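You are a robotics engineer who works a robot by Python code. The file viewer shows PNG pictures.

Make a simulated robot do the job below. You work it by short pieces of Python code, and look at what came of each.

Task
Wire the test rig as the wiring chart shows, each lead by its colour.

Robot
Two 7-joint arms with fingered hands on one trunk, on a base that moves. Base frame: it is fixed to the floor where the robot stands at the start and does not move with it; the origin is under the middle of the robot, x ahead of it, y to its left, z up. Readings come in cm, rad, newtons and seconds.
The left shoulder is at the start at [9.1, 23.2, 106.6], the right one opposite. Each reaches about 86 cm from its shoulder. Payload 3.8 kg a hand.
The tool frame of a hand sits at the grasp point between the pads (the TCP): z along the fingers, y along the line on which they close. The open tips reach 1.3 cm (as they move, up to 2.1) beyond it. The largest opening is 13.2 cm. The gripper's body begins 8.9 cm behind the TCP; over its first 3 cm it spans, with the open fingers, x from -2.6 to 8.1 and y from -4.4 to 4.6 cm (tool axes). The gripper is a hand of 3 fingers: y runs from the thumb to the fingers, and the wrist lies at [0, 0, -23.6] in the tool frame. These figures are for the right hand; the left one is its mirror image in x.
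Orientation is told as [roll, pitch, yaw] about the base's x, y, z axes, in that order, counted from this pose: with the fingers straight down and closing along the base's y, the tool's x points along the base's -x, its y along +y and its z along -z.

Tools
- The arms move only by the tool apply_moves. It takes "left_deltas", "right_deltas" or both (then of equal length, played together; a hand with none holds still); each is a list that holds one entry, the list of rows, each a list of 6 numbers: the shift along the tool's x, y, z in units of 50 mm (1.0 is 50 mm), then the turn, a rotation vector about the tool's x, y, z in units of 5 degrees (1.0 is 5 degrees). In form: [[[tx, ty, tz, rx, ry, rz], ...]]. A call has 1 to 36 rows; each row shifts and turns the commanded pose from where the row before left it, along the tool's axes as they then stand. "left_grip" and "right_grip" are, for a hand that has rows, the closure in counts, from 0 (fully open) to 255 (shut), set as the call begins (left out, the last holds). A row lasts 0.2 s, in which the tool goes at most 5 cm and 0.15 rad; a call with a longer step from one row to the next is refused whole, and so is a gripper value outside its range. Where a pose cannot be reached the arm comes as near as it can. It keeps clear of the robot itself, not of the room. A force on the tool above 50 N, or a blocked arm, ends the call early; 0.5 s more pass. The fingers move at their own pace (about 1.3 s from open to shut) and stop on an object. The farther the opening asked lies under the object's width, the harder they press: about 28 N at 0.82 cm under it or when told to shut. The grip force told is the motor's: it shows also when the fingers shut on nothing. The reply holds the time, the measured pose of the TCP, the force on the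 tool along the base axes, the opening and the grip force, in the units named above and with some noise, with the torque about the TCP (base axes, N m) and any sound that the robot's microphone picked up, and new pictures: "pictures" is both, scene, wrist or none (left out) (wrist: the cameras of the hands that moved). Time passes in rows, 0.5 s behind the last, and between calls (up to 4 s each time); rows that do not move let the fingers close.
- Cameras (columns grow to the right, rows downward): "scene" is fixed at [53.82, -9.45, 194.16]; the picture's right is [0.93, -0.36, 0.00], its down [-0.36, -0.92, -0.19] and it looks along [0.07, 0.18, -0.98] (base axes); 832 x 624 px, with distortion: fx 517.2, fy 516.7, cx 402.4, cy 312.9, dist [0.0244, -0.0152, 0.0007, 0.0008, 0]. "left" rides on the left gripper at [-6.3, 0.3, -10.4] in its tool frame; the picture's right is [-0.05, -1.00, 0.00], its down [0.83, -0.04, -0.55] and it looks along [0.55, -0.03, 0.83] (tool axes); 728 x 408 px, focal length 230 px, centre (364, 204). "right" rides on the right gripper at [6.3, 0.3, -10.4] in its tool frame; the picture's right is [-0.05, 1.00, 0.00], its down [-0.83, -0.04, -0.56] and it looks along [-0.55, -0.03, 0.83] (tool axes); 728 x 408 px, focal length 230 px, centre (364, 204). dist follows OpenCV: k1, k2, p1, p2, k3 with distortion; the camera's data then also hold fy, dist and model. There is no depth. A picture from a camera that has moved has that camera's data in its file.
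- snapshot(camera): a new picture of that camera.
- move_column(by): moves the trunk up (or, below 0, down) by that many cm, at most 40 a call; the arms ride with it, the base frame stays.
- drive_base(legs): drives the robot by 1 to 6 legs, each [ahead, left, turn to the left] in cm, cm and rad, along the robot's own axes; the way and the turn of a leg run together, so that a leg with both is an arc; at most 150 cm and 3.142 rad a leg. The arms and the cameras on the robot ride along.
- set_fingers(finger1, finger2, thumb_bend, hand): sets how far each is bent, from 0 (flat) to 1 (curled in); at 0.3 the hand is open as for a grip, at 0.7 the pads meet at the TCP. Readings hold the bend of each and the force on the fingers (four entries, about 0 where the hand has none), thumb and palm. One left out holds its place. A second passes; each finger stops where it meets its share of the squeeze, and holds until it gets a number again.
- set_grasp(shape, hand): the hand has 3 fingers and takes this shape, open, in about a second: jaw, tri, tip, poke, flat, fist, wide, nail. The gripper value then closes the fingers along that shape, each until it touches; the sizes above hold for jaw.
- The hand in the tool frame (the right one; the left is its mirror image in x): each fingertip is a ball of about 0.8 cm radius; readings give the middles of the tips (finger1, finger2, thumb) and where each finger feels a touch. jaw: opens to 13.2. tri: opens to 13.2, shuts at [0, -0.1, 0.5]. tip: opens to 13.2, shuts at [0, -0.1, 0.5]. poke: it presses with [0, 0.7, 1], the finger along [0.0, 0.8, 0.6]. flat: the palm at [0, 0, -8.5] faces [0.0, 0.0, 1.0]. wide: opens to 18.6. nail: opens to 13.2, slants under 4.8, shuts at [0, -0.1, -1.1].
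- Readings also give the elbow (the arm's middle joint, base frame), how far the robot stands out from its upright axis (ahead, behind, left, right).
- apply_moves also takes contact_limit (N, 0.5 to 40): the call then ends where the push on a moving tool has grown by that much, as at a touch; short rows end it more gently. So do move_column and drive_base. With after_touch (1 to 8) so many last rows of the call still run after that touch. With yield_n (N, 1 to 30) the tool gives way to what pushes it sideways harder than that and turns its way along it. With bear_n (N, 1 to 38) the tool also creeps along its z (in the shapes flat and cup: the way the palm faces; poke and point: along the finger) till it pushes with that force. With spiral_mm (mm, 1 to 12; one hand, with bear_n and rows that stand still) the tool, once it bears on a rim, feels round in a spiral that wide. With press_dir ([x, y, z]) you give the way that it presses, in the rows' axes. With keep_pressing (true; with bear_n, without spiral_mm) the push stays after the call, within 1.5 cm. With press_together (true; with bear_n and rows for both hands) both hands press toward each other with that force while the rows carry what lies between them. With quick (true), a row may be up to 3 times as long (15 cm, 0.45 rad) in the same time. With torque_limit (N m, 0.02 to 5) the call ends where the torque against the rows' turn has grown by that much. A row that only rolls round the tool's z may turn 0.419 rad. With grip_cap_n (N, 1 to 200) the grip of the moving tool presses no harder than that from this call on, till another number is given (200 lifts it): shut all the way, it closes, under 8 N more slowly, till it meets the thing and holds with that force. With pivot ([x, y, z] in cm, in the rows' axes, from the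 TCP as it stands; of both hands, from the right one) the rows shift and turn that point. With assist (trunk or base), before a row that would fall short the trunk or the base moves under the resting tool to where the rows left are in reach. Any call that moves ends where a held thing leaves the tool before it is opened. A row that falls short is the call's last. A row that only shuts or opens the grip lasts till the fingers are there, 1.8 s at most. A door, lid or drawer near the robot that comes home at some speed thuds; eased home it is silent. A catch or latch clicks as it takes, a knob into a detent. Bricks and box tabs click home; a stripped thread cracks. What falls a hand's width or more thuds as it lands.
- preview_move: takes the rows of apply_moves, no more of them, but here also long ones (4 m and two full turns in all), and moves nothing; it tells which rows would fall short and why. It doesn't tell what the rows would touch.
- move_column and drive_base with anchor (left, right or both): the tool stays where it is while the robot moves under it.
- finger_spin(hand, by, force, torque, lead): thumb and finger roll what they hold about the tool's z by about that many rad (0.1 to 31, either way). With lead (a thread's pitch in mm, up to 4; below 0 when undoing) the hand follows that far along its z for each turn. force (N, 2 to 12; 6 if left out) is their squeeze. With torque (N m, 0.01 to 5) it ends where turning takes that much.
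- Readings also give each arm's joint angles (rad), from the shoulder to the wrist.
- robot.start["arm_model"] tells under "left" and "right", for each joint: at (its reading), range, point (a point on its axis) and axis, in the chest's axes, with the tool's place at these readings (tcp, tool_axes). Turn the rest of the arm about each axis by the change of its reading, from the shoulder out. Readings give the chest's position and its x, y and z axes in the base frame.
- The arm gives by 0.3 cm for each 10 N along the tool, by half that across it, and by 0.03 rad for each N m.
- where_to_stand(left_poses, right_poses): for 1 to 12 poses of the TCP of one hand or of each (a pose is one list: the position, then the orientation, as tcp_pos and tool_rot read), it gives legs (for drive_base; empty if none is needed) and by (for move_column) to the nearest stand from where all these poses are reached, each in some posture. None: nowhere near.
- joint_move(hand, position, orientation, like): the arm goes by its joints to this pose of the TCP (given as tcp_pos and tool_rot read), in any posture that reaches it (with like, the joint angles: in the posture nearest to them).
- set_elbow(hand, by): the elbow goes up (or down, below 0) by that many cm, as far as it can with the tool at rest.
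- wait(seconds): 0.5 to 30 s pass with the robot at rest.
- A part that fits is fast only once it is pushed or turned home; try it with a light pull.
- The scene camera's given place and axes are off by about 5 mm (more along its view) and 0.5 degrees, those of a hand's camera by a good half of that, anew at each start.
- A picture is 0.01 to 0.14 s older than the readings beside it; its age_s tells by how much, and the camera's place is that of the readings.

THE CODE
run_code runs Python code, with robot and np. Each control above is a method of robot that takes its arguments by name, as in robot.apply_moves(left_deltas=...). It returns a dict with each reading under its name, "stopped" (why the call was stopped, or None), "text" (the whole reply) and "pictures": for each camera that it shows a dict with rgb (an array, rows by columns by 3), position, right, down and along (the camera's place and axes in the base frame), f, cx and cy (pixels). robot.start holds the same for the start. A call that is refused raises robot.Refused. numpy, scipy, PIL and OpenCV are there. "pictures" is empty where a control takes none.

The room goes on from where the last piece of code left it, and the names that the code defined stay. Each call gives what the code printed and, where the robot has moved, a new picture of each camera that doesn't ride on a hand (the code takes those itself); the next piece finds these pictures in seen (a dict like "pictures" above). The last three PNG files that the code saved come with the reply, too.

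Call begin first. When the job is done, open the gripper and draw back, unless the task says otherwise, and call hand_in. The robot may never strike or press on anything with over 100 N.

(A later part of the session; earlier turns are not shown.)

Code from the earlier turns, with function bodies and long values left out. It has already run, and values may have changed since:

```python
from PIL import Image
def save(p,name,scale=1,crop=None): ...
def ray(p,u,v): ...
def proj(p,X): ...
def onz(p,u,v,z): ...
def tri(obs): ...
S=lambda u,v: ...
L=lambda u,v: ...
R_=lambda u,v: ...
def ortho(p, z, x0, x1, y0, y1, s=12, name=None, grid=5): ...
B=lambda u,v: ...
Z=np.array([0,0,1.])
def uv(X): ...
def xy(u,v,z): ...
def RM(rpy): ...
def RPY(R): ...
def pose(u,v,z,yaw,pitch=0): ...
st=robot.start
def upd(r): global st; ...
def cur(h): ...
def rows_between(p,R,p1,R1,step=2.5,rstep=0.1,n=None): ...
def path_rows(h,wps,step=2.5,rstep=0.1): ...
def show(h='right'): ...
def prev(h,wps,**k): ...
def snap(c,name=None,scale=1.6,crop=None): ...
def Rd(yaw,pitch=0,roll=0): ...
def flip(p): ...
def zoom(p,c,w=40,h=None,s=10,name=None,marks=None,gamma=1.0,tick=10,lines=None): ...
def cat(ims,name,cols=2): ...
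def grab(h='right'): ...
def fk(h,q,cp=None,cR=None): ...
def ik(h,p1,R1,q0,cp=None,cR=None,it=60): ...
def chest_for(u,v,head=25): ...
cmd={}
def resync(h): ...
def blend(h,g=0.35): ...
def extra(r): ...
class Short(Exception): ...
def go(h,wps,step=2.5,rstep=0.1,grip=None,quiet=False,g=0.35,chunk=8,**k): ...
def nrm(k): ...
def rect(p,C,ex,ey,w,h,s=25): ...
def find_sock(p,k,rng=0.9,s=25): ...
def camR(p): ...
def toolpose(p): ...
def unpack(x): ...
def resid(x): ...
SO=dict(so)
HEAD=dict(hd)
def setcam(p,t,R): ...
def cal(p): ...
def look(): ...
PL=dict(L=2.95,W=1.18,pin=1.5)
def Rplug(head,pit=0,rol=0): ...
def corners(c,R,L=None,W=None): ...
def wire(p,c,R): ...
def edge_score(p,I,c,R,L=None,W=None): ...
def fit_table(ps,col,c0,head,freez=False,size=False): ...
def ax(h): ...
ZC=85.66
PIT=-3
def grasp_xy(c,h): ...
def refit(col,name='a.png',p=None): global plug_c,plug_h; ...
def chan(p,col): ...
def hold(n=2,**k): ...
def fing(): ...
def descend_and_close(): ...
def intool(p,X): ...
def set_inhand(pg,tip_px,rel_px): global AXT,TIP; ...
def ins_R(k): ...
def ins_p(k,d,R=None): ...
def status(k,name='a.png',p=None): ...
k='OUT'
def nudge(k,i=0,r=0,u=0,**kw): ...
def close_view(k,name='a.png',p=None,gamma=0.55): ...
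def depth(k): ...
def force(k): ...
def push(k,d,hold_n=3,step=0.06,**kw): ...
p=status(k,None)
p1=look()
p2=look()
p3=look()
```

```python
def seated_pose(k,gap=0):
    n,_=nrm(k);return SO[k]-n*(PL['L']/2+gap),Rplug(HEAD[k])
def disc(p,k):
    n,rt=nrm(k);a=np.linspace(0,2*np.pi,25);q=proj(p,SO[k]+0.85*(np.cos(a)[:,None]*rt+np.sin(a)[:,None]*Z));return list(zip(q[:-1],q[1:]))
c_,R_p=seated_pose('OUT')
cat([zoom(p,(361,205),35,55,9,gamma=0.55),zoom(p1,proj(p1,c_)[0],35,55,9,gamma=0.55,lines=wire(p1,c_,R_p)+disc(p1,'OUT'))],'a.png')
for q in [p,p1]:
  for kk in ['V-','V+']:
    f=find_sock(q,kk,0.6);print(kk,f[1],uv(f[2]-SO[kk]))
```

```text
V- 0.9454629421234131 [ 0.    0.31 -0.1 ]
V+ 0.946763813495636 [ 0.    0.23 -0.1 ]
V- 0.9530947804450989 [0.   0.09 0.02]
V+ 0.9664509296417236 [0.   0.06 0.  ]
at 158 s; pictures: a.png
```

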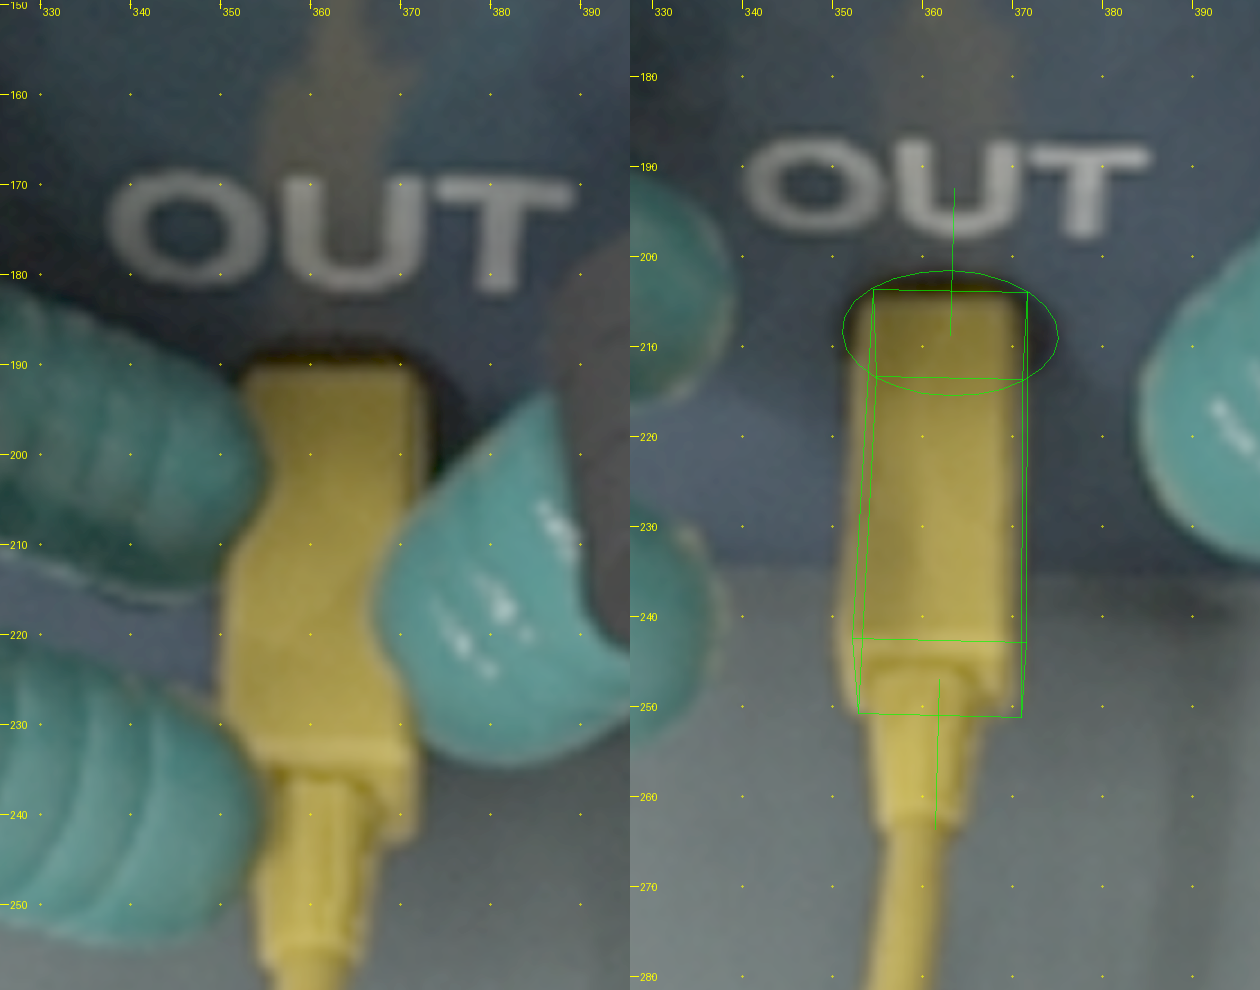

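```python
def guess(p,front_px,rear_px):
    a=onz(p,*front_px,ZC);b=onz(p,*rear_px,ZC);return (a+b)/2,np.degrees(np.arctan2(*(a-b)[1::-1]))
c0,h0=guess(p3,(402,674-408),(409,706-408));print(uv(c0),h0)
plug_c,plug_h,_,_=fit_table([p3],'yellow',c0,h0);print(uv(plug_c),plug_h)
go('right',[(np.r_[grasp_xy(plug_c,plug_h),92],Rd(plug_h,PIT))],grip=205,quiet=True)
refit('yellow',None)
r=go('right',[(np.r_[grasp_xy(plug_c,plug_h),87.6],Rd(plug_h,PIT))],step=0.4,contact_limit=3)
p=refit('yellow')
```

```text
[ 41.11 -52.95  85.66] -16.370847758655724
[ 41.13 -53.14  85.66] -11.839218915881982
refit [ 41.26 -53.09  85.66] -12.3 d [0.09 0.1  0.  ]
right xyz [ 59.47 -30.6   87.57] uv [ 40.97 -52.87  87.57] rpy [  0.    -2.81 -12.26] F [0.0, 0.0, 0.3] gap 2.74 gf 0.0 elb [ 10.67 -46.58 111.71] q [ 2.21  2.38 -1.79  1.85  1.71 -1.49 -1.  ]
refit [ 41.17 -53.05  85.66] -12.3 d [-0.1 -0.   0. ]
at 161 s; pictures: scene, a.png
```

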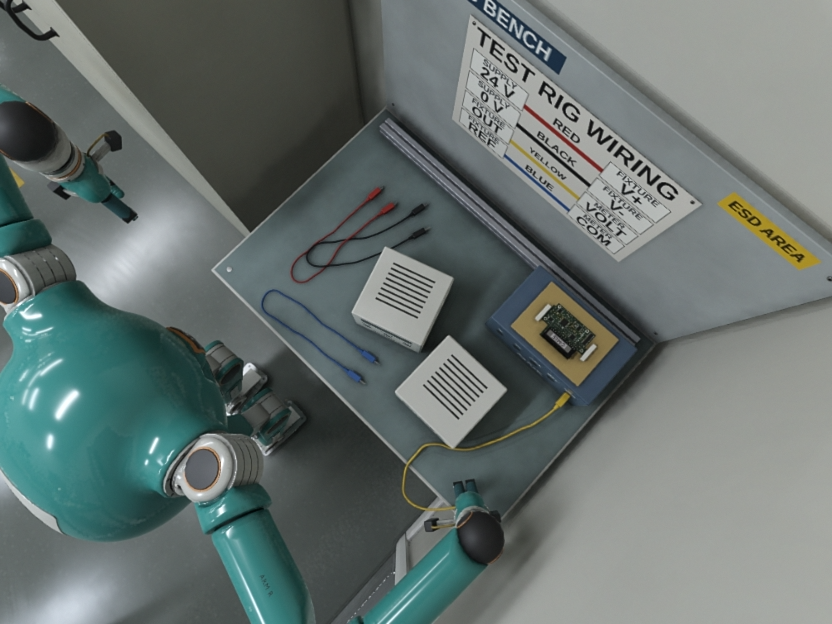

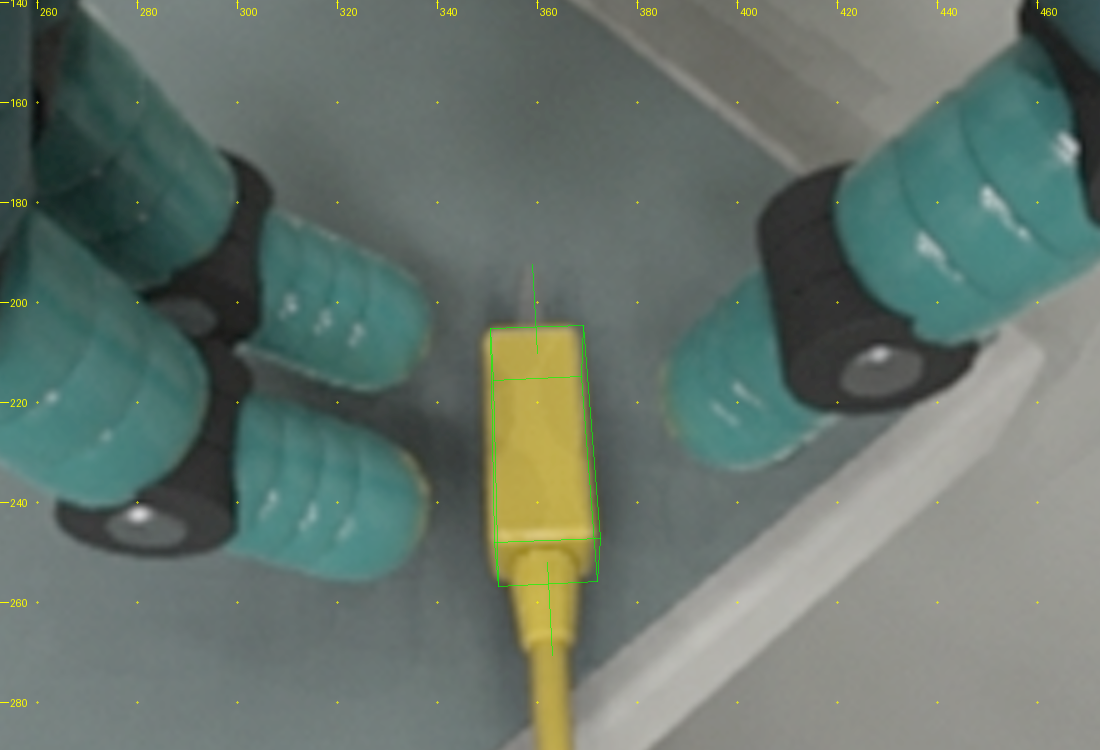

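```python
SH=0.44
descend_and_close()
pg=look()
go('right',[(cmd['right'][0]+[0,0,3],None)],step=0.6);fing()
p=look();cat([zoom(pg,(361,218),30,50,10,gamma=0.7),zoom(p,(361,218),30,50,10,gamma=0.7)],'a.png')
```

```text
STOPPED: stopped in row 13 (right hand): the force on the tool changed by as much as was asked; the commanded pose now lies on the row's line, as far along as the tool got
["stopped in row 13 (right hand): the force on the tool changed by as much as was asked; the commanded pose now lies on the row's line, as far along as the tool got"]
right xyz [ 59.39 -30.6   86.46] uv [ 40.89 -52.83  86.46] rpy [  0.06  -2.81 -12.26] F [0.3, 0.0, 2.4] gap 2.63 gf 0.1 elb [ 10.85 -46.61 111.97] q [ 2.2   2.38 -1.82  1.86  1.71 -1.45 -1.  ]
gap 2.63 gf 0.1 ff [2.3, 0.1, 0.1, 0.0, 0.0, 0.0] tips [[1.19, 2.01, 0.53], [-1.24, 2.16, 0.49], [0.05, -2.22, 0.37]] touch [[1.62, 1.92, 1.51], None, None] F [0.3, 0.0, 2.4]
gap 0.66 gf 5.4 ff [4.2, 3.3, 0.0, 0.1, 5.6, 0.1] tips [[1.17, 1.32, 0.51], [-1.18, 1.21, 0.62], [-0.06, -1.28, 0.43]] touch [[1.31, 0.88, 0.92], [-1.13, 0.63, 0.45], [0.05, -0.59, 0.4]] F [0.34, 1.7, 3.3]
gap 0.66 gf 28.1 ff [15.5, 13.9, 0.0, 0.0, 27.3, 0.1] tips [[1.21, 1.39, 0.44], [-1.17, 1.22, 0.49], [-0.04, -0.99, 0.32]] touch [[1.09, 0.85, 0.61], [-1.11, 0.76, 0.54], [0.02, -0.56, 0.4]] F [0.49, 1.23, 1.83]
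right xyz [ 59.36 -30.5   89.48] uv [ 40.91 -52.73  89.48] rpy [  0.    -2.81 -12.26] F [-0.1, 0.1, 0.7] gap 0.66 gf 27.9 elb [ 10.68 -46.22 112.26] q [ 2.19  2.38 -1.73  1.84  1.73 -1.54 -1.01]
gap 0.66 gf 27.9 ff [13.4, 13.9, 0.0, 0.0, 27.6, 0.0] tips [[1.21, 1.39, 0.44], [-1.17, 1.22, 0.49], [-0.04, -0.99, 0.32]] touch [[1.16, 0.82, 0.48], [-1.16, 0.65, 0.51], [0.07, -0.52, 0.4]] F [-0.1, 0.1, 0.7]
at 169 s; pictures: scene, a.png
```

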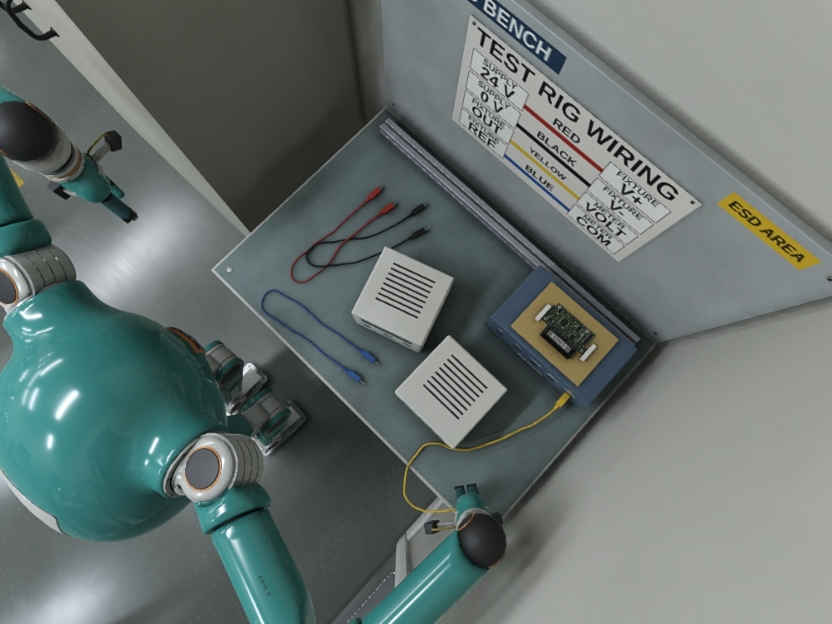

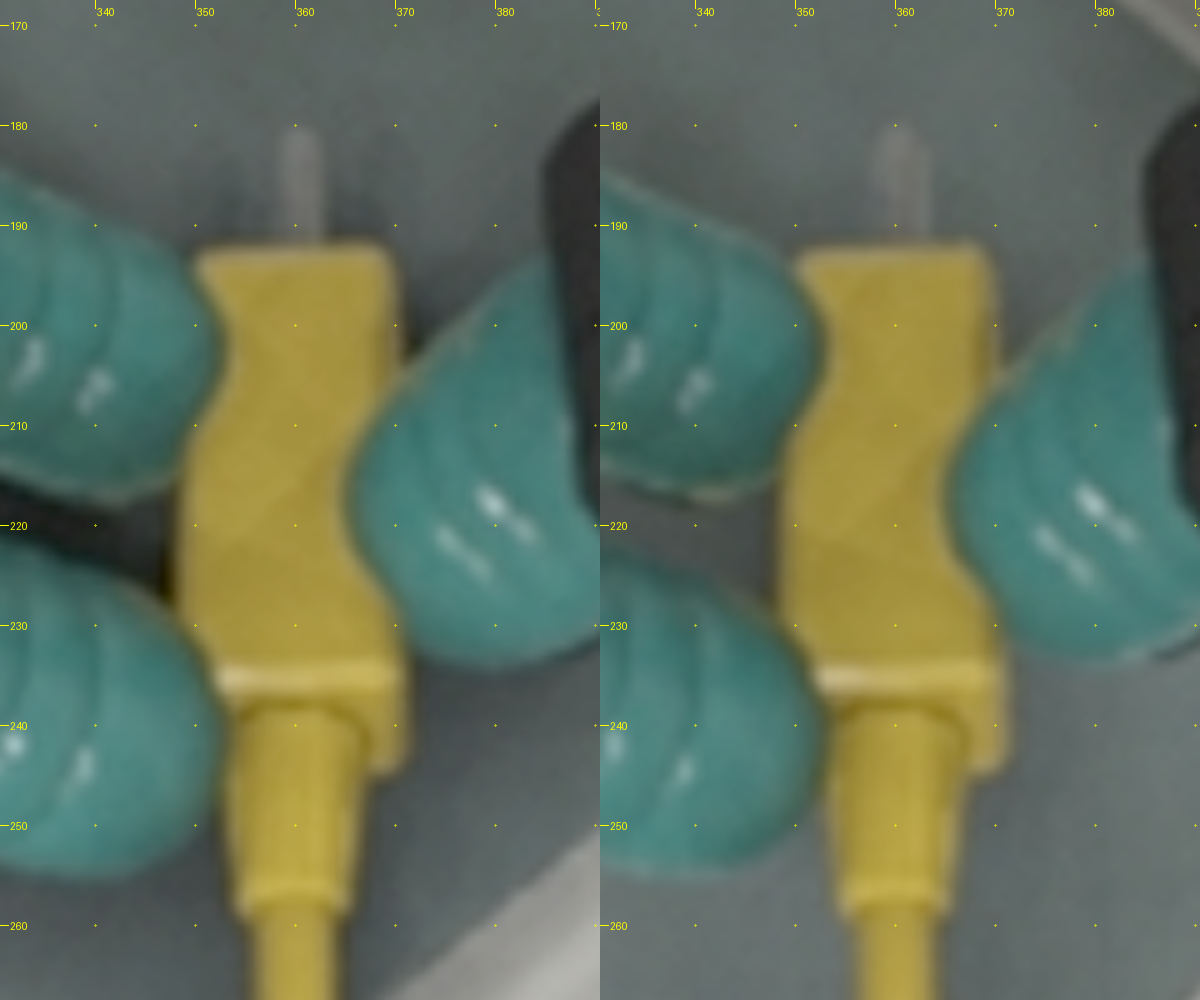

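```python
set_inhand(pg,(360.5,180.3),(360,258))
k='VOLT';R=ins_R(k);print(np.degrees(RPY(R)),uv(ins_p(k,2)))
go('right',[(xy(39.5,-51,93),None),(ins_p(k,4)+[0,0,3],R),(ins_p(k,2),R)],step=1.2,rstep=0.08)
fing();p=status(k)
```

```text
TIP [-3.35 -0.12  1.02] AXT [-99.76  -4.77   4.96]
[ 0.   -2.84 26.95] [ 41.77 -35.11  90.06]
right xyz [ 52.66 -14.17  90.15] uv [ 41.74 -35.1   90.15] rpy [ 0.   -2.81 27.1 ] F [0.8, 0.2, 0.0] gap 0.64 gf 28.0 elb [ 13.21 -47.15 112.5 ] q [ 2.23  2.3  -1.61  2.34  1.82 -1.54 -1.1 ]
gap 0.64 gf 28.0 ff [13.5, 14.7, 0.1, 0.1, 28.2, 0.0] tips [[1.21, 1.25, 0.51], [-1.19, 1.13, 0.52], [0.01, -1.11, 0.37]] touch [[1.06, 0.83, 0.46], [-1.05, 0.6, 0.43], [0.03, -0.53, 0.42]] F [0.8, 0.2, 0.0]
tip rel socket (in,right,up) [-2.01 -0.01  0.07]
   VOLT 0.97 seen offset right,up [-0.    0.12]
at 174 s; pictures: scene, a.png
```

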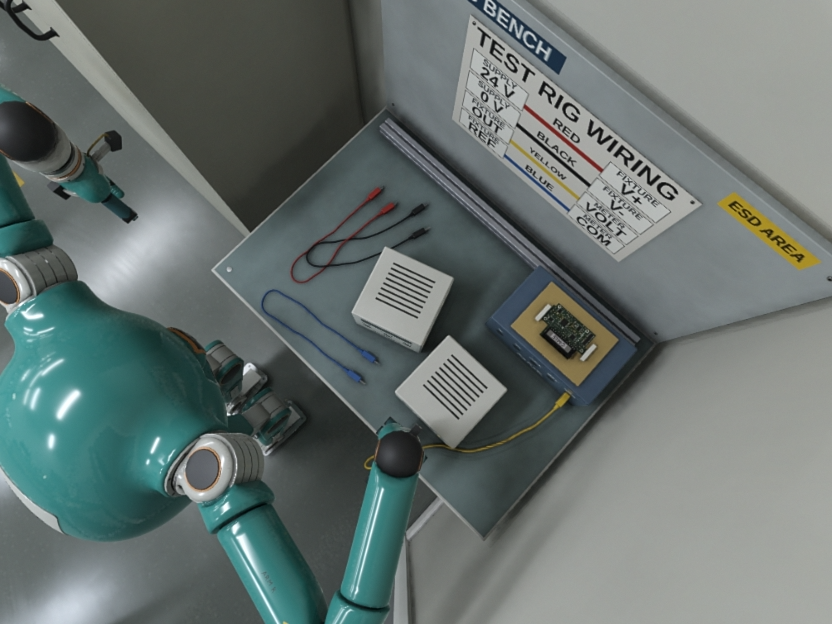

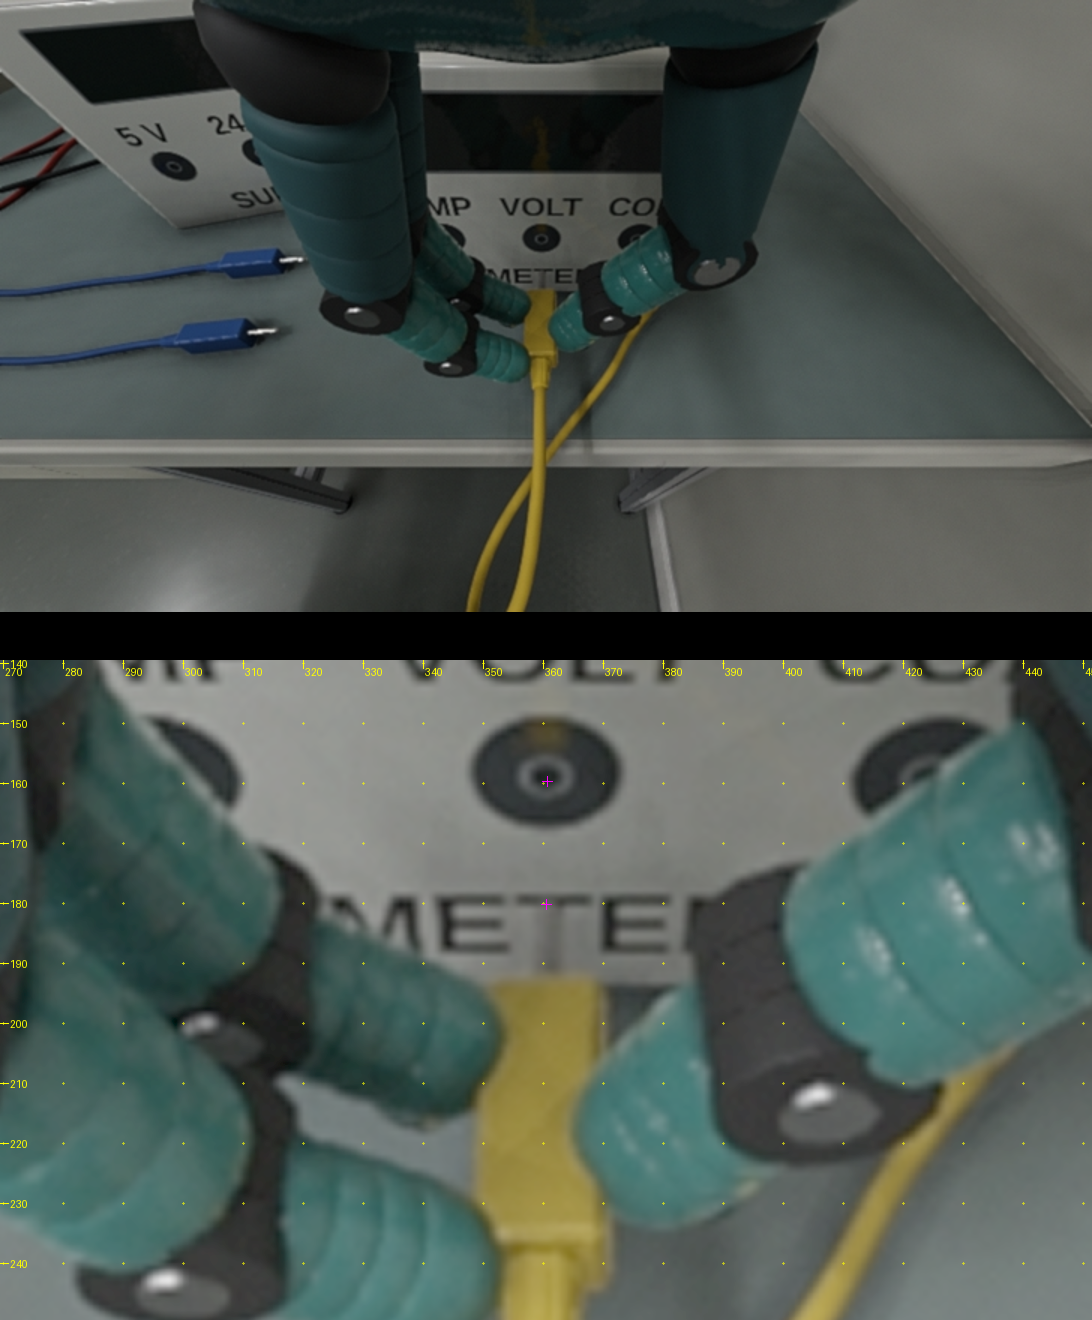

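```python
def approach(k,d=0.6):
    n,rt=nrm(k);R=cmd['right'][1]
    nudge(k,-d-float((cmd['right'][0]+R@TIP-SO[k])@n))
    p=look();tw=p['t']+p['Rt']@TIP;f=find_sock(p,k,0.6)
    e=np.array([(f[2]-tw)@rt,(f[2]-tw)[2]]);print('approach',round(f[1],2),'need right,up',e,'in',round(float((tw-SO[k])@n),2))
    return p,e,f[1]
def enter(k):
    pa,e,s_=approach(k)
    if s_<0.75 or np.abs(e).max()>0.3: close_view(k,p=pa);return False
    nudge(k,0,e[0],e[1]*0.7)
    r=nudge(k,1.3,step=0.08,contact_limit=3);print('depth',depth(k),force(k))
    pb=look();tw=pb['t']+pb['Rt']@TIP
    cat([zoom(q,(361,205),40,55,8,gamma=0.55) for q in (pa,pb)],'a.png');return True
enter(k)
```

```text
approach 0.94 need right,up [0.04 0.02] in -0.62
STOPPED: stopped in row 16 (right hand): the force on the tool changed by as much as was asked; the commanded pose now lies on the row's line, as far along as the tool got
["stopped in row 16 (right hand): the force on the tool changed by as much as was asked; the commanded pose now lies on the row's line, as far along as the tool got"]
depth [0.39 0.09 0.04] [ 0.6  -0.61  0.8 ]
at 179 s; pictures: scene, a.png
```

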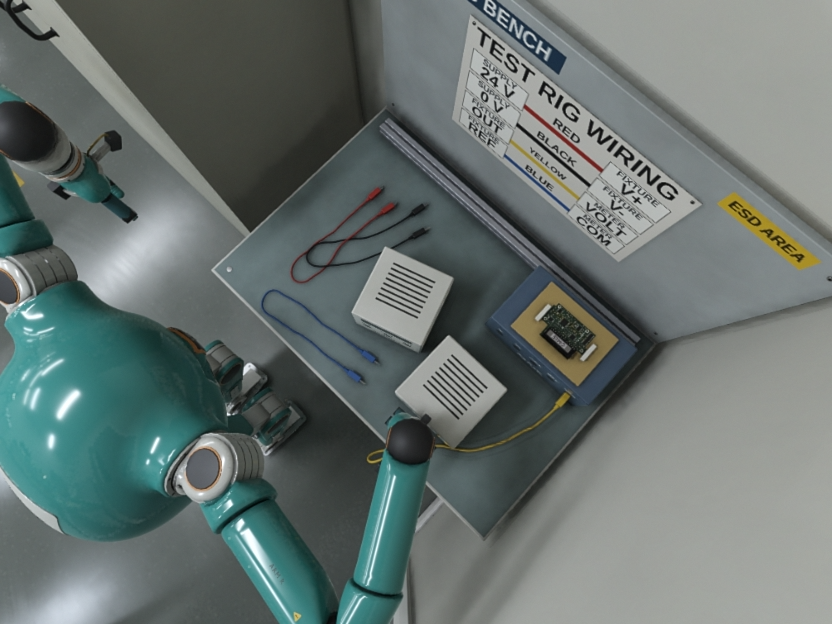

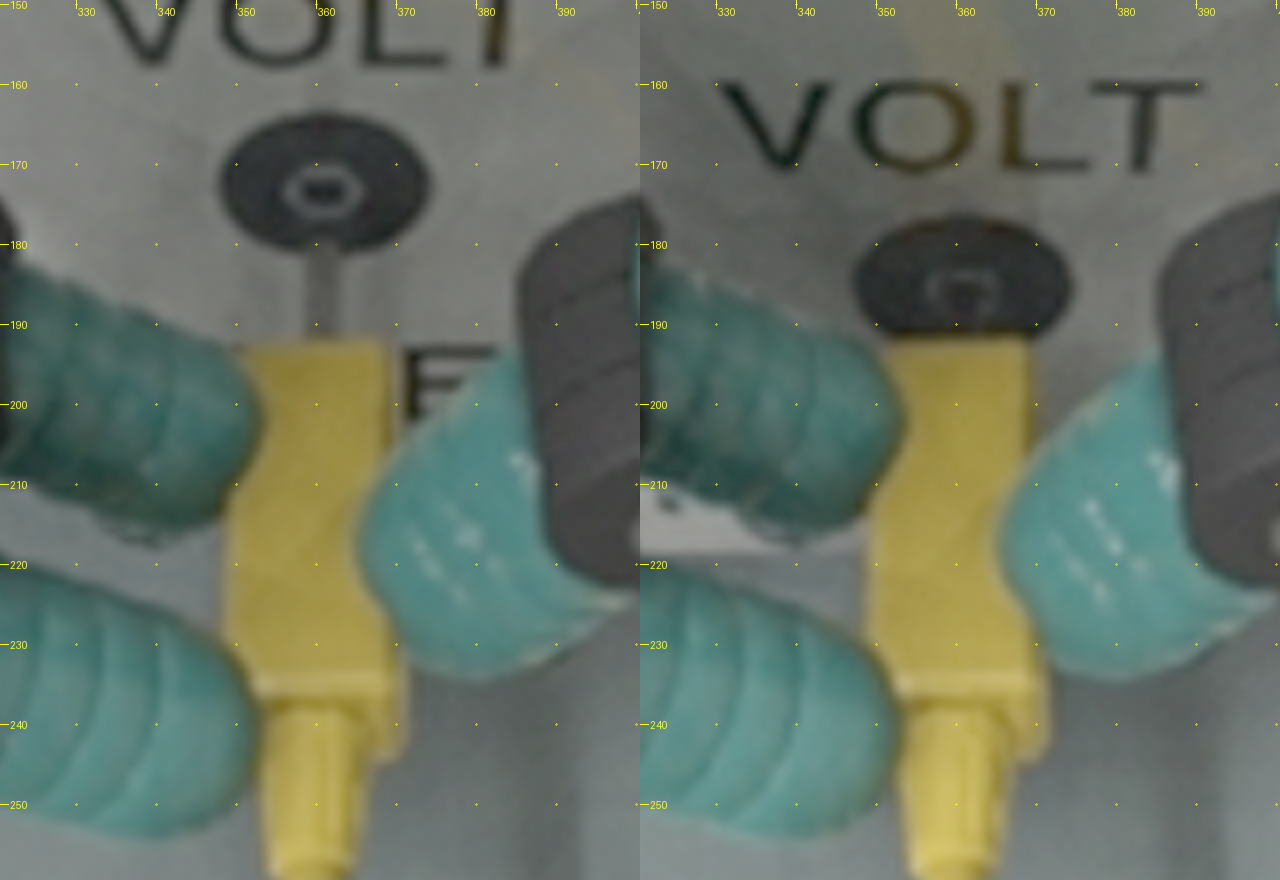

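```python
def seat(k,fmax=15,dmax=1.85):
    for i in range(12):
        r=push(k,0.2)
        if 'snap' in r['text']: return True
        if r['stopped'] or force(k)[0]<-fmax or extra(r) or depth(k)[0]>dmax:return False
ok=seat(k);print(ok)
p=close_view(k)
```

```text
depth [0.42 0.06 0.03] cmd 0.59 F [-3.5   0.45  0.15] T [-0.04, 0.01, 0.01] ff [13.8, 14.2, 0.1, 0.0, 28.2, 0.0] [[1.17, 0.65, 0.44], [-1.07, 0.62, 0.49], [0.03, -0.52, 0.37]]
depth [ 0.74 -0.08 -0.03] cmd 0.79 F [-2.96  0.62 -1.3 ] T [-0.01, 0.06, 0.01] ff [13.6, 14.6, 0.0, 0.1, 27.9, 0.0] [[1.03, 0.75, 0.48], [-1.1, 0.67, 0.51], [-0.01, -0.45, 0.4]]
depth [ 0.87 -0.06 -0.03] cmd 0.99 F [-5.61  0.44  0.39] T [-0.04, 0.02, -0.02] ff [13.9, 14.1, 0.0, 0.1, 28.3, 0.0] [[1.1, 0.69, 0.54], [-1.14, 0.52, 0.54], [-0.01, -0.5, 0.38]]
depth [ 0.89 -0.13 -0.12] cmd 1.19 F [-7.4   0.93  0.56] T [-0.05, 0.03, -0.02] ff [14.1, 13.9, 0.0, 0.0, 28.8, 0.0] [[1.05, 0.71, 0.48], [-1.01, 0.61, 0.51], [-0.08, -0.55, 0.36]]
depth [ 1.01 -0.02 -0.02] cmd 1.39 F [-9.8   0.42  1.09] T [-0.02, 0.08, -0.01] ff [14.0, 14.4, 0.0, 0.1, 28.6, 0.1] [[1.13, 0.64, 0.47], [-1.07, 0.55, 0.52], [0.05, -0.56, 0.45]]
depth [ 0.91 -0.04  0.09] cmd 1.59 F [-11.75   2.02   0.98] T [-0.03, 0.04, -0.02] ff [14.3, 13.7, 0.0, 0.1, 29.5, 0.0] [[1.06, 0.61, 0.51], [-1.13, 0.52, 0.52], [0.06, -0.49, 0.42]]
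['heard: snap']
depth [ 1.36 -0.05  0.12] cmd 1.79 F [-8.75  1.21 -0.66] T [-0.06, 0.05, -0.01] ff [13.9, 13.9, 0.0, 0.0, 28.8, 0.0] [[1.12, 0.67, 0.57], [-1.07, 0.59, 0.43], [-0.01, -0.53, 0.34]]
True
tip rel socket (in,right,up) [ 1.4  -0.1   0.09]
  seen 0.43 [0.06 0.12] px [362.98 196.9 ]  => move right,up [0.16 0.03]
at 189 s; pictures: scene, a.png
```

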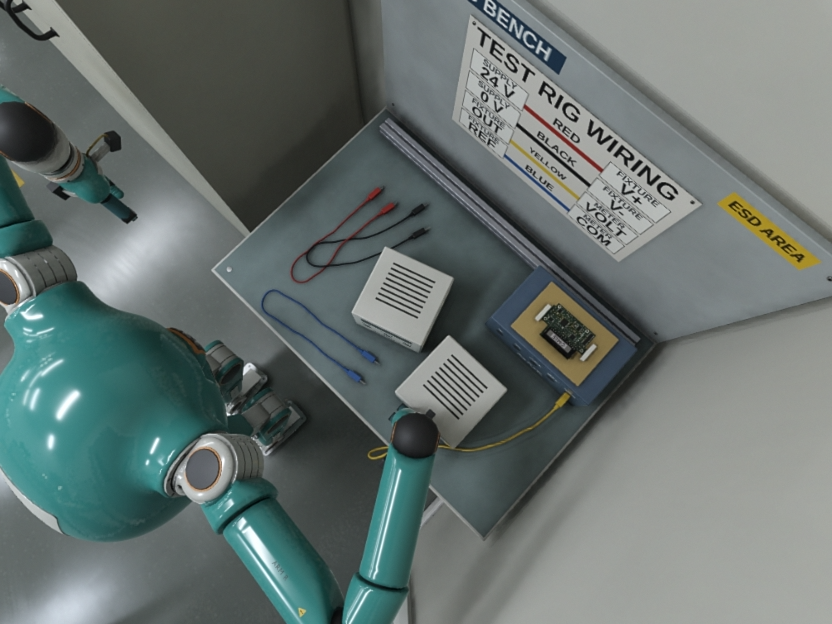

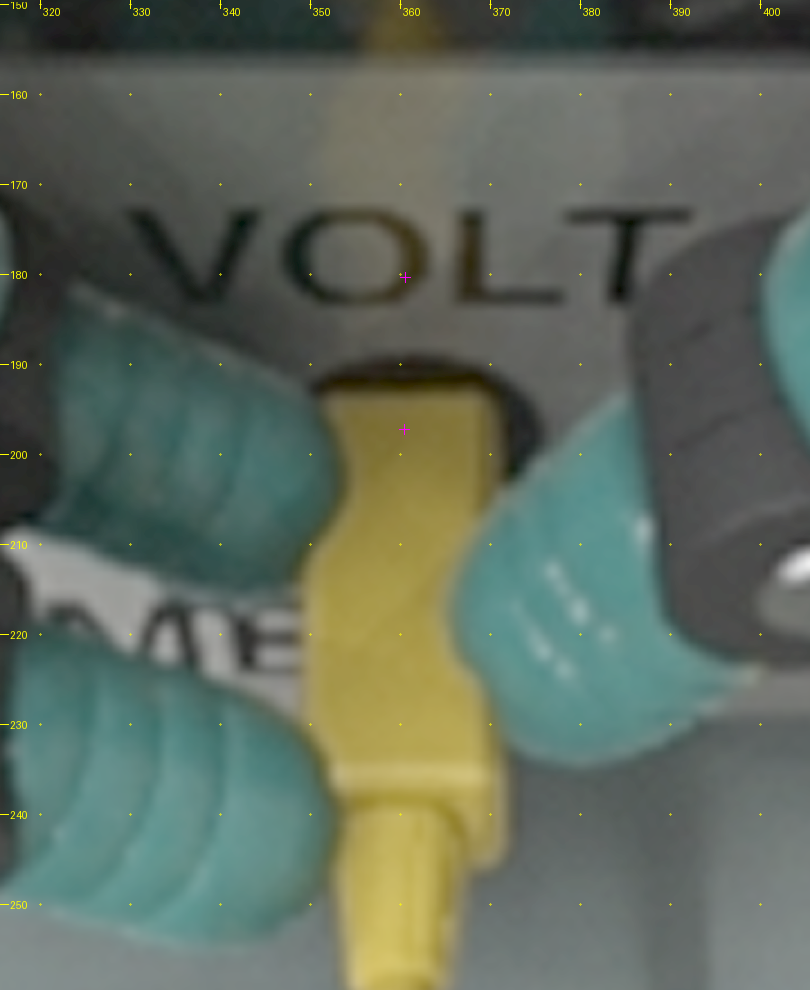

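```python
def finish(k):
    push(k,0.12)
    push(k,-0.42)
    for i in range(5):
        if force(k)[0]>1.5:break
        push(k,-0.09)
    push(k,0.5);push(k,-0.33)
    pa=look()
    hold(3,right_grip=208);fing()
    go('right',[(cmd['right'][0]+[0,0,2.0]-0.4*nrm(k)[0],None)],step=0.5,quiet=True)
    p1=look();c_,R_p=seated_pose(k)
    cat([zoom(pa,(361,215),35,55,8,gamma=0.55),zoom(p1,proj(p1,c_)[0],35,55,8,gamma=0.55,lines=wire(p1,c_,R_p)+disc(p1,k))],'a.png')
finish(k)
go('right',[(cmd['right'][0]+[0,0,4.0]-1.5*nrm(k)[0],None),(xy(43,-28,100),Rd(0,-3)),(xy(44,-19,100),Rd(-58,-3))],step=1.5)
p3=look();save(p3,'b.png',1.5)
```

```text
depth [1.49 0.03 0.04] cmd 1.91 F [-11.64   1.27  -0.97] T [-0.03, 0.06, -0.03] ff [13.8, 14.2, 0.0, 0.1, 28.9, 0.1] [[1.15, 0.79, 0.5], [-1.13, 0.63, 0.48], [0.08, -0.55, 0.35]]
depth [ 1.38 -0.12  0.05] cmd 1.49 F [-2.93  0.74  0.18] T [-0.02, -0.02, -0.03] ff [13.4, 13.7, 0.0, 0.0, 28.5, 0.0] [[1.17, 0.75, 0.51], [-1.08, 0.58, 0.56], [-0.03, -0.47, 0.42]]
depth [ 1.38 -0.12  0.04] cmd 1.4 F [-1.98  1.27 -0.25] T [-0.04, 0.02, 0.02] ff [13.5, 14.1, 0.0, 0.1, 28.5, 0.0] [[1.13, 0.73, 0.46], [-1.1, 0.64, 0.59], [0.05, -0.54, 0.42]]
depth [ 1.38 -0.11  0.07] cmd 1.31 F [-0.68  0.45 -2.4 ] T [-0.04, 0.03, 0.02] ff [13.1, 14.9, 0.0, 0.0, 28.0, 0.1] [[1.03, 0.73, 0.47], [-1.08, 0.55, 0.53], [0.07, -0.49, 0.35]]
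depth [ 1.36 -0.14  0.04] cmd 1.22 F [ 1.24  1.31 -0.95] T [-0.02, 0.0, -0.04] ff [12.9, 14.3, 0.0, 0.0, 28.8, 0.0] [[0.97, 0.7, 0.5], [-1.17, 0.66, 0.49], [-0.01, -0.52, 0.46]]
depth [ 1.34 -0.14  0.05] cmd 1.13 F [ 3.66  0.61 -2.  ] T [-0.06, 0.02, 0.0] ff [12.7, 14.6, 0.0, 0.0, 28.1, 0.1] [[1.02, 0.69, 0.46], [-1.07, 0.57, 0.48], [0.02, -0.53, 0.37]]
depth [ 1.4  -0.12  0.04] cmd 1.63 F [-6.4   0.46 -0.97] T [-0.01, 0.04, -0.02] ff [13.5, 15.1, 0.0, 0.0, 28.7, 0.1] [[1.13, 0.76, 0.51], [-1.13, 0.56, 0.49], [-0.01, -0.51, 0.37]]
depth [ 1.37 -0.13  0.05] cmd 1.3 F [-0.45  0.52 -1.75] T [-0.01, -0.01, 0.04] ff [13.1, 14.8, 0.0, 0.0, 28.2, 0.0] [[1.03, 0.68, 0.5], [-1.04, 0.55, 0.49], [0.03, -0.53, 0.38]]
gap 2.32 gf 0.1 ff [0.0, 0.0, 0.0, 0.1, 0.1, 0.1] tips [[1.19, 1.96, 0.55], [-1.19, 1.96, 0.54], [0.03, -2.05, 0.45]] touch None F [-0.1, 0.02, -0.67]
right xyz [48.01  1.5  99.96] uv [ 44.15 -18.93  99.96] rpy [  0.    -3.04 -58.21] F [-0.2, 0.1, 0.8] gap 2.32 gf 0.0 elb [ 30.98 -44.17 117.68] q [ 2.36  1.71 -1.26  2.33  2.13 -1.77  1.07]
at 209 s; pictures: scene, a.png, b.png
```

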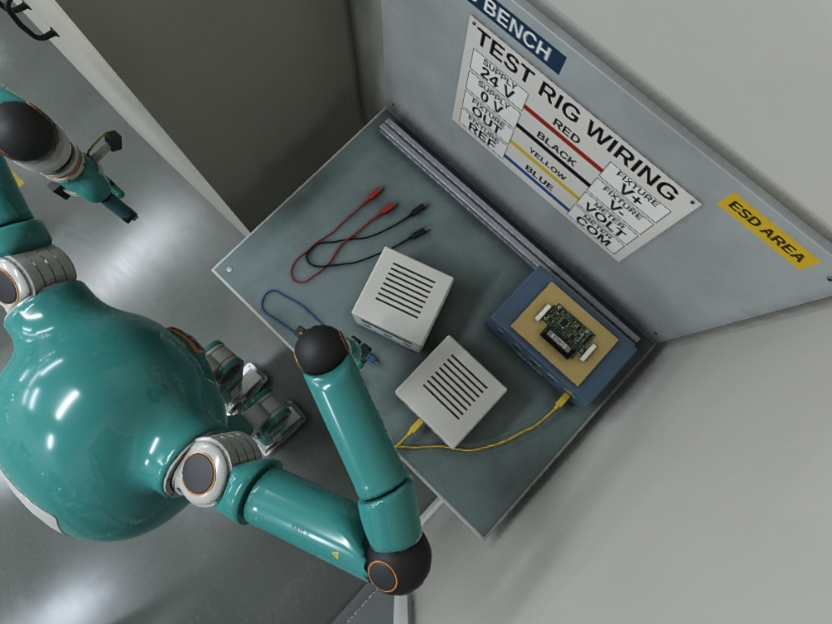

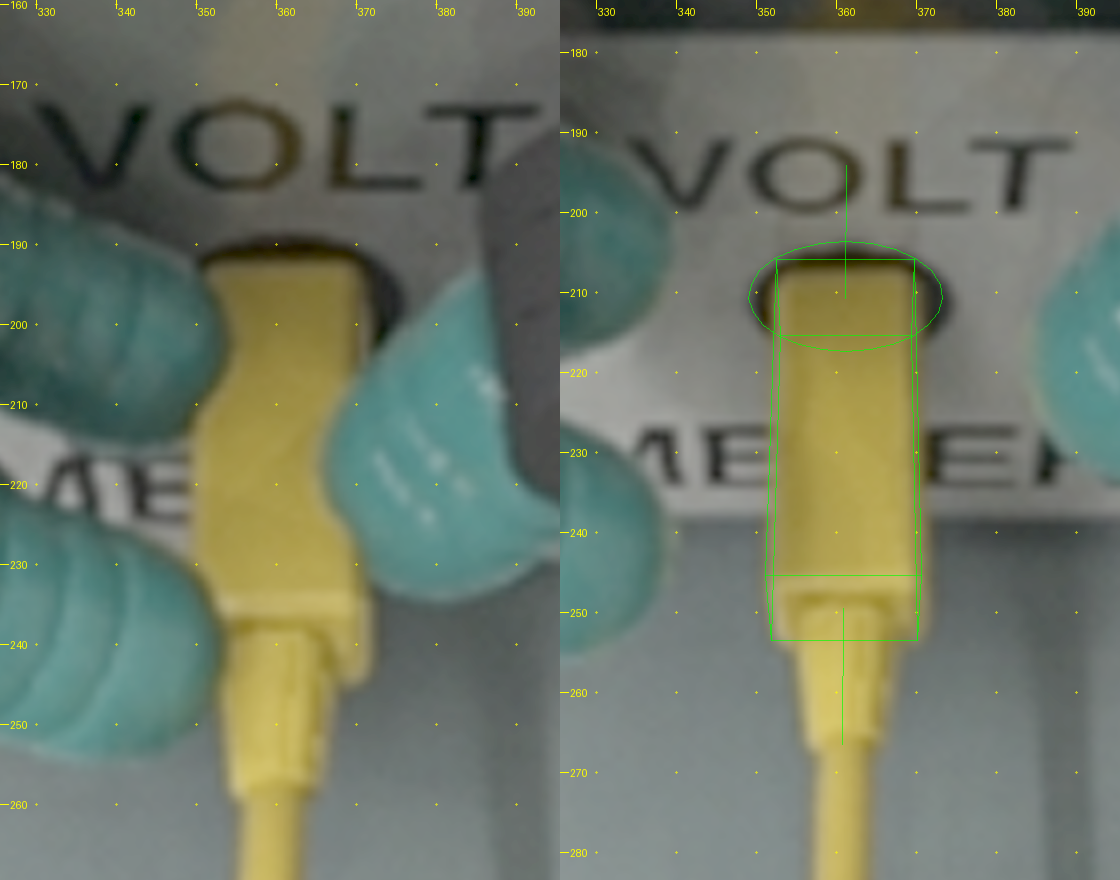

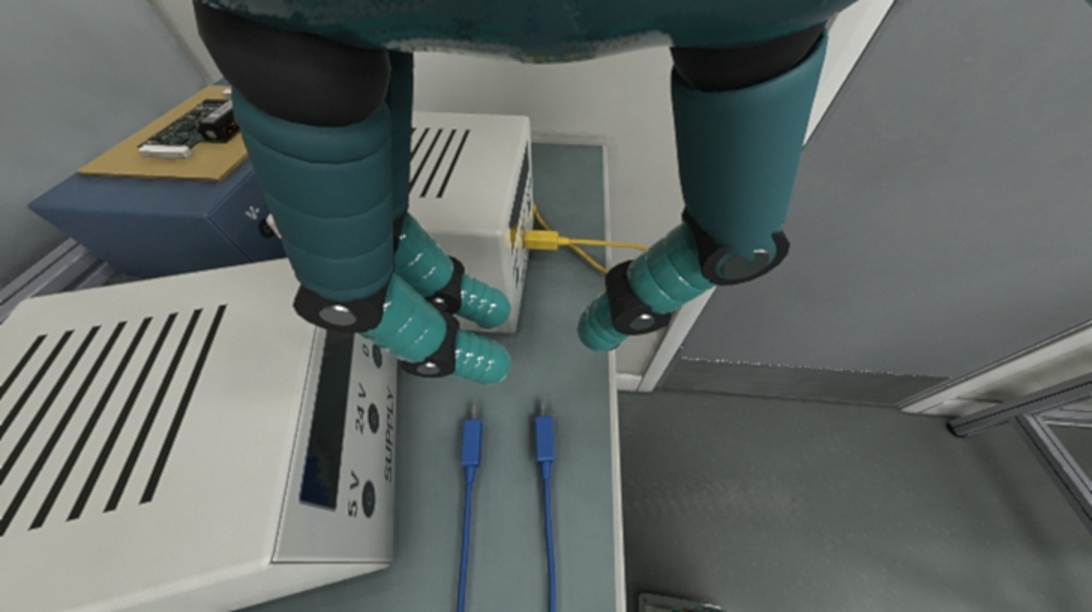

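```python
def to_plug(col,zs=(92,87.6),grip=205):
    for i,z in enumerate(zs):
        r=go('right',[(np.r_[grasp_xy(plug_c,plug_h),z],Rd(plug_h,PIT))],grip=grip,step=0.5 if i else 1.2,contact_limit=3,quiet=True)
        if r['stopped']:show();return False
        refit(col,'b.png' if i==len(zs)-1 else None)
    return True
def pick():
    global pg
    descend_and_close();pg=look()
    go('right',[(cmd['right'][0]+[0,0,3],None)],step=0.6);fing()
    p=look();cat([zoom(pg,(361,218),30,50,10,gamma=G),zoom(p,(361,218),30,50,10,gamma=G)],'a.png')
G=0.7
plug_c,plug_h=xy(44.2,-18.9,ZC),-58
refit('blue',None,p3)
if to_plug('blue'): pick()
```

```text
refit [ 43.95 -18.91  85.66] -57.5 d [-0.22 -0.12  0.  ]
refit [ 44.02 -18.97  85.66] -58.1 d [ 0.09 -0.02  0.  ]
refit [ 44.01 -18.94  85.66] -57.9 d [-0.02  0.02  0.  ]
STOPPED: stopped in row 13 (right hand): the force on the tool changed by as much as was asked; the commanded pose now lies on the row's line, as far along as the tool got
["stopped in row 13 (right hand): the force on the tool changed by as much as was asked; the commanded pose now lies on the row's line, as far along as the tool got"]
right xyz [47.68  1.96 86.58] uv [ 44.04 -18.37  86.58] rpy [  0.23  -3.09 -57.7 ] F [0.5, -0.1, -0.7] gap 2.46 gf 0.1 elb [ 32.37 -44.9  113.18] q [ 1.97  1.69 -1.29  2.51  1.77 -1.49  1.15]
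gap 2.46 gf 0.1 ff [0.0, 0.0, 0.0, 0.0, 0.1, 0.1] tips [[1.21, 2.08, 0.45], [-1.21, 2.13, 0.59], [0.03, -2.05, 0.45]] touch None F [0.5, -0.1, -0.7]
gap 0.75 gf 5.2 ff [2.4, 3.0, 0.1, 0.1, 5.4, 0.0] tips [[1.22, 1.31, 0.51], [-1.17, 1.21, 0.64], [-0.01, -1.27, 0.37]] touch [[1.04, 0.76, 0.51], [-1.1, 0.53, 0.52], [-0.05, -0.53, 0.41]] F [0.22, 0.1, 0.39]
gap 0.74 gf 19.7 ff [9.7, 10.6, 0.0, 0.0, 20.4, 0.0] tips [[1.13, 1.18, 0.49], [-1.21, 1.15, 0.5], [-0.03, -1.11, 0.31]] touch [[0.93, 0.71, 0.51], [-1.12, 0.51, 0.48], [-0.08, -0.61, 0.41]] F [-0.32, 0.06, 0.17]
right xyz [47.63  1.84 89.51] uv [ 43.95 -18.46  89.51] rpy [  0.23  -3.09 -57.7 ] F [-0.7, -0.6, 0.3] gap 0.74 gf 19.8 elb [ 31.87 -44.92 113.95] q [ 2.03  1.7  -1.24  2.49  1.87 -1.55  1.13]
gap 0.74 gf 19.8 ff [9.0, 9.7, 0.0, 0.0, 18.6, 0.0] tips [[1.13, 1.18, 0.49], [-1.21, 1.15, 0.5], [0.02, -1.23, 0.46]] touch [[0.85, 0.74, 0.47], [-1.06, 0.48, 0.47], [-0.06, -0.61, 0.36]] F [-0.7, -0.6, 0.3]
at 222 s; pictures: scene, b.png, a.png
```

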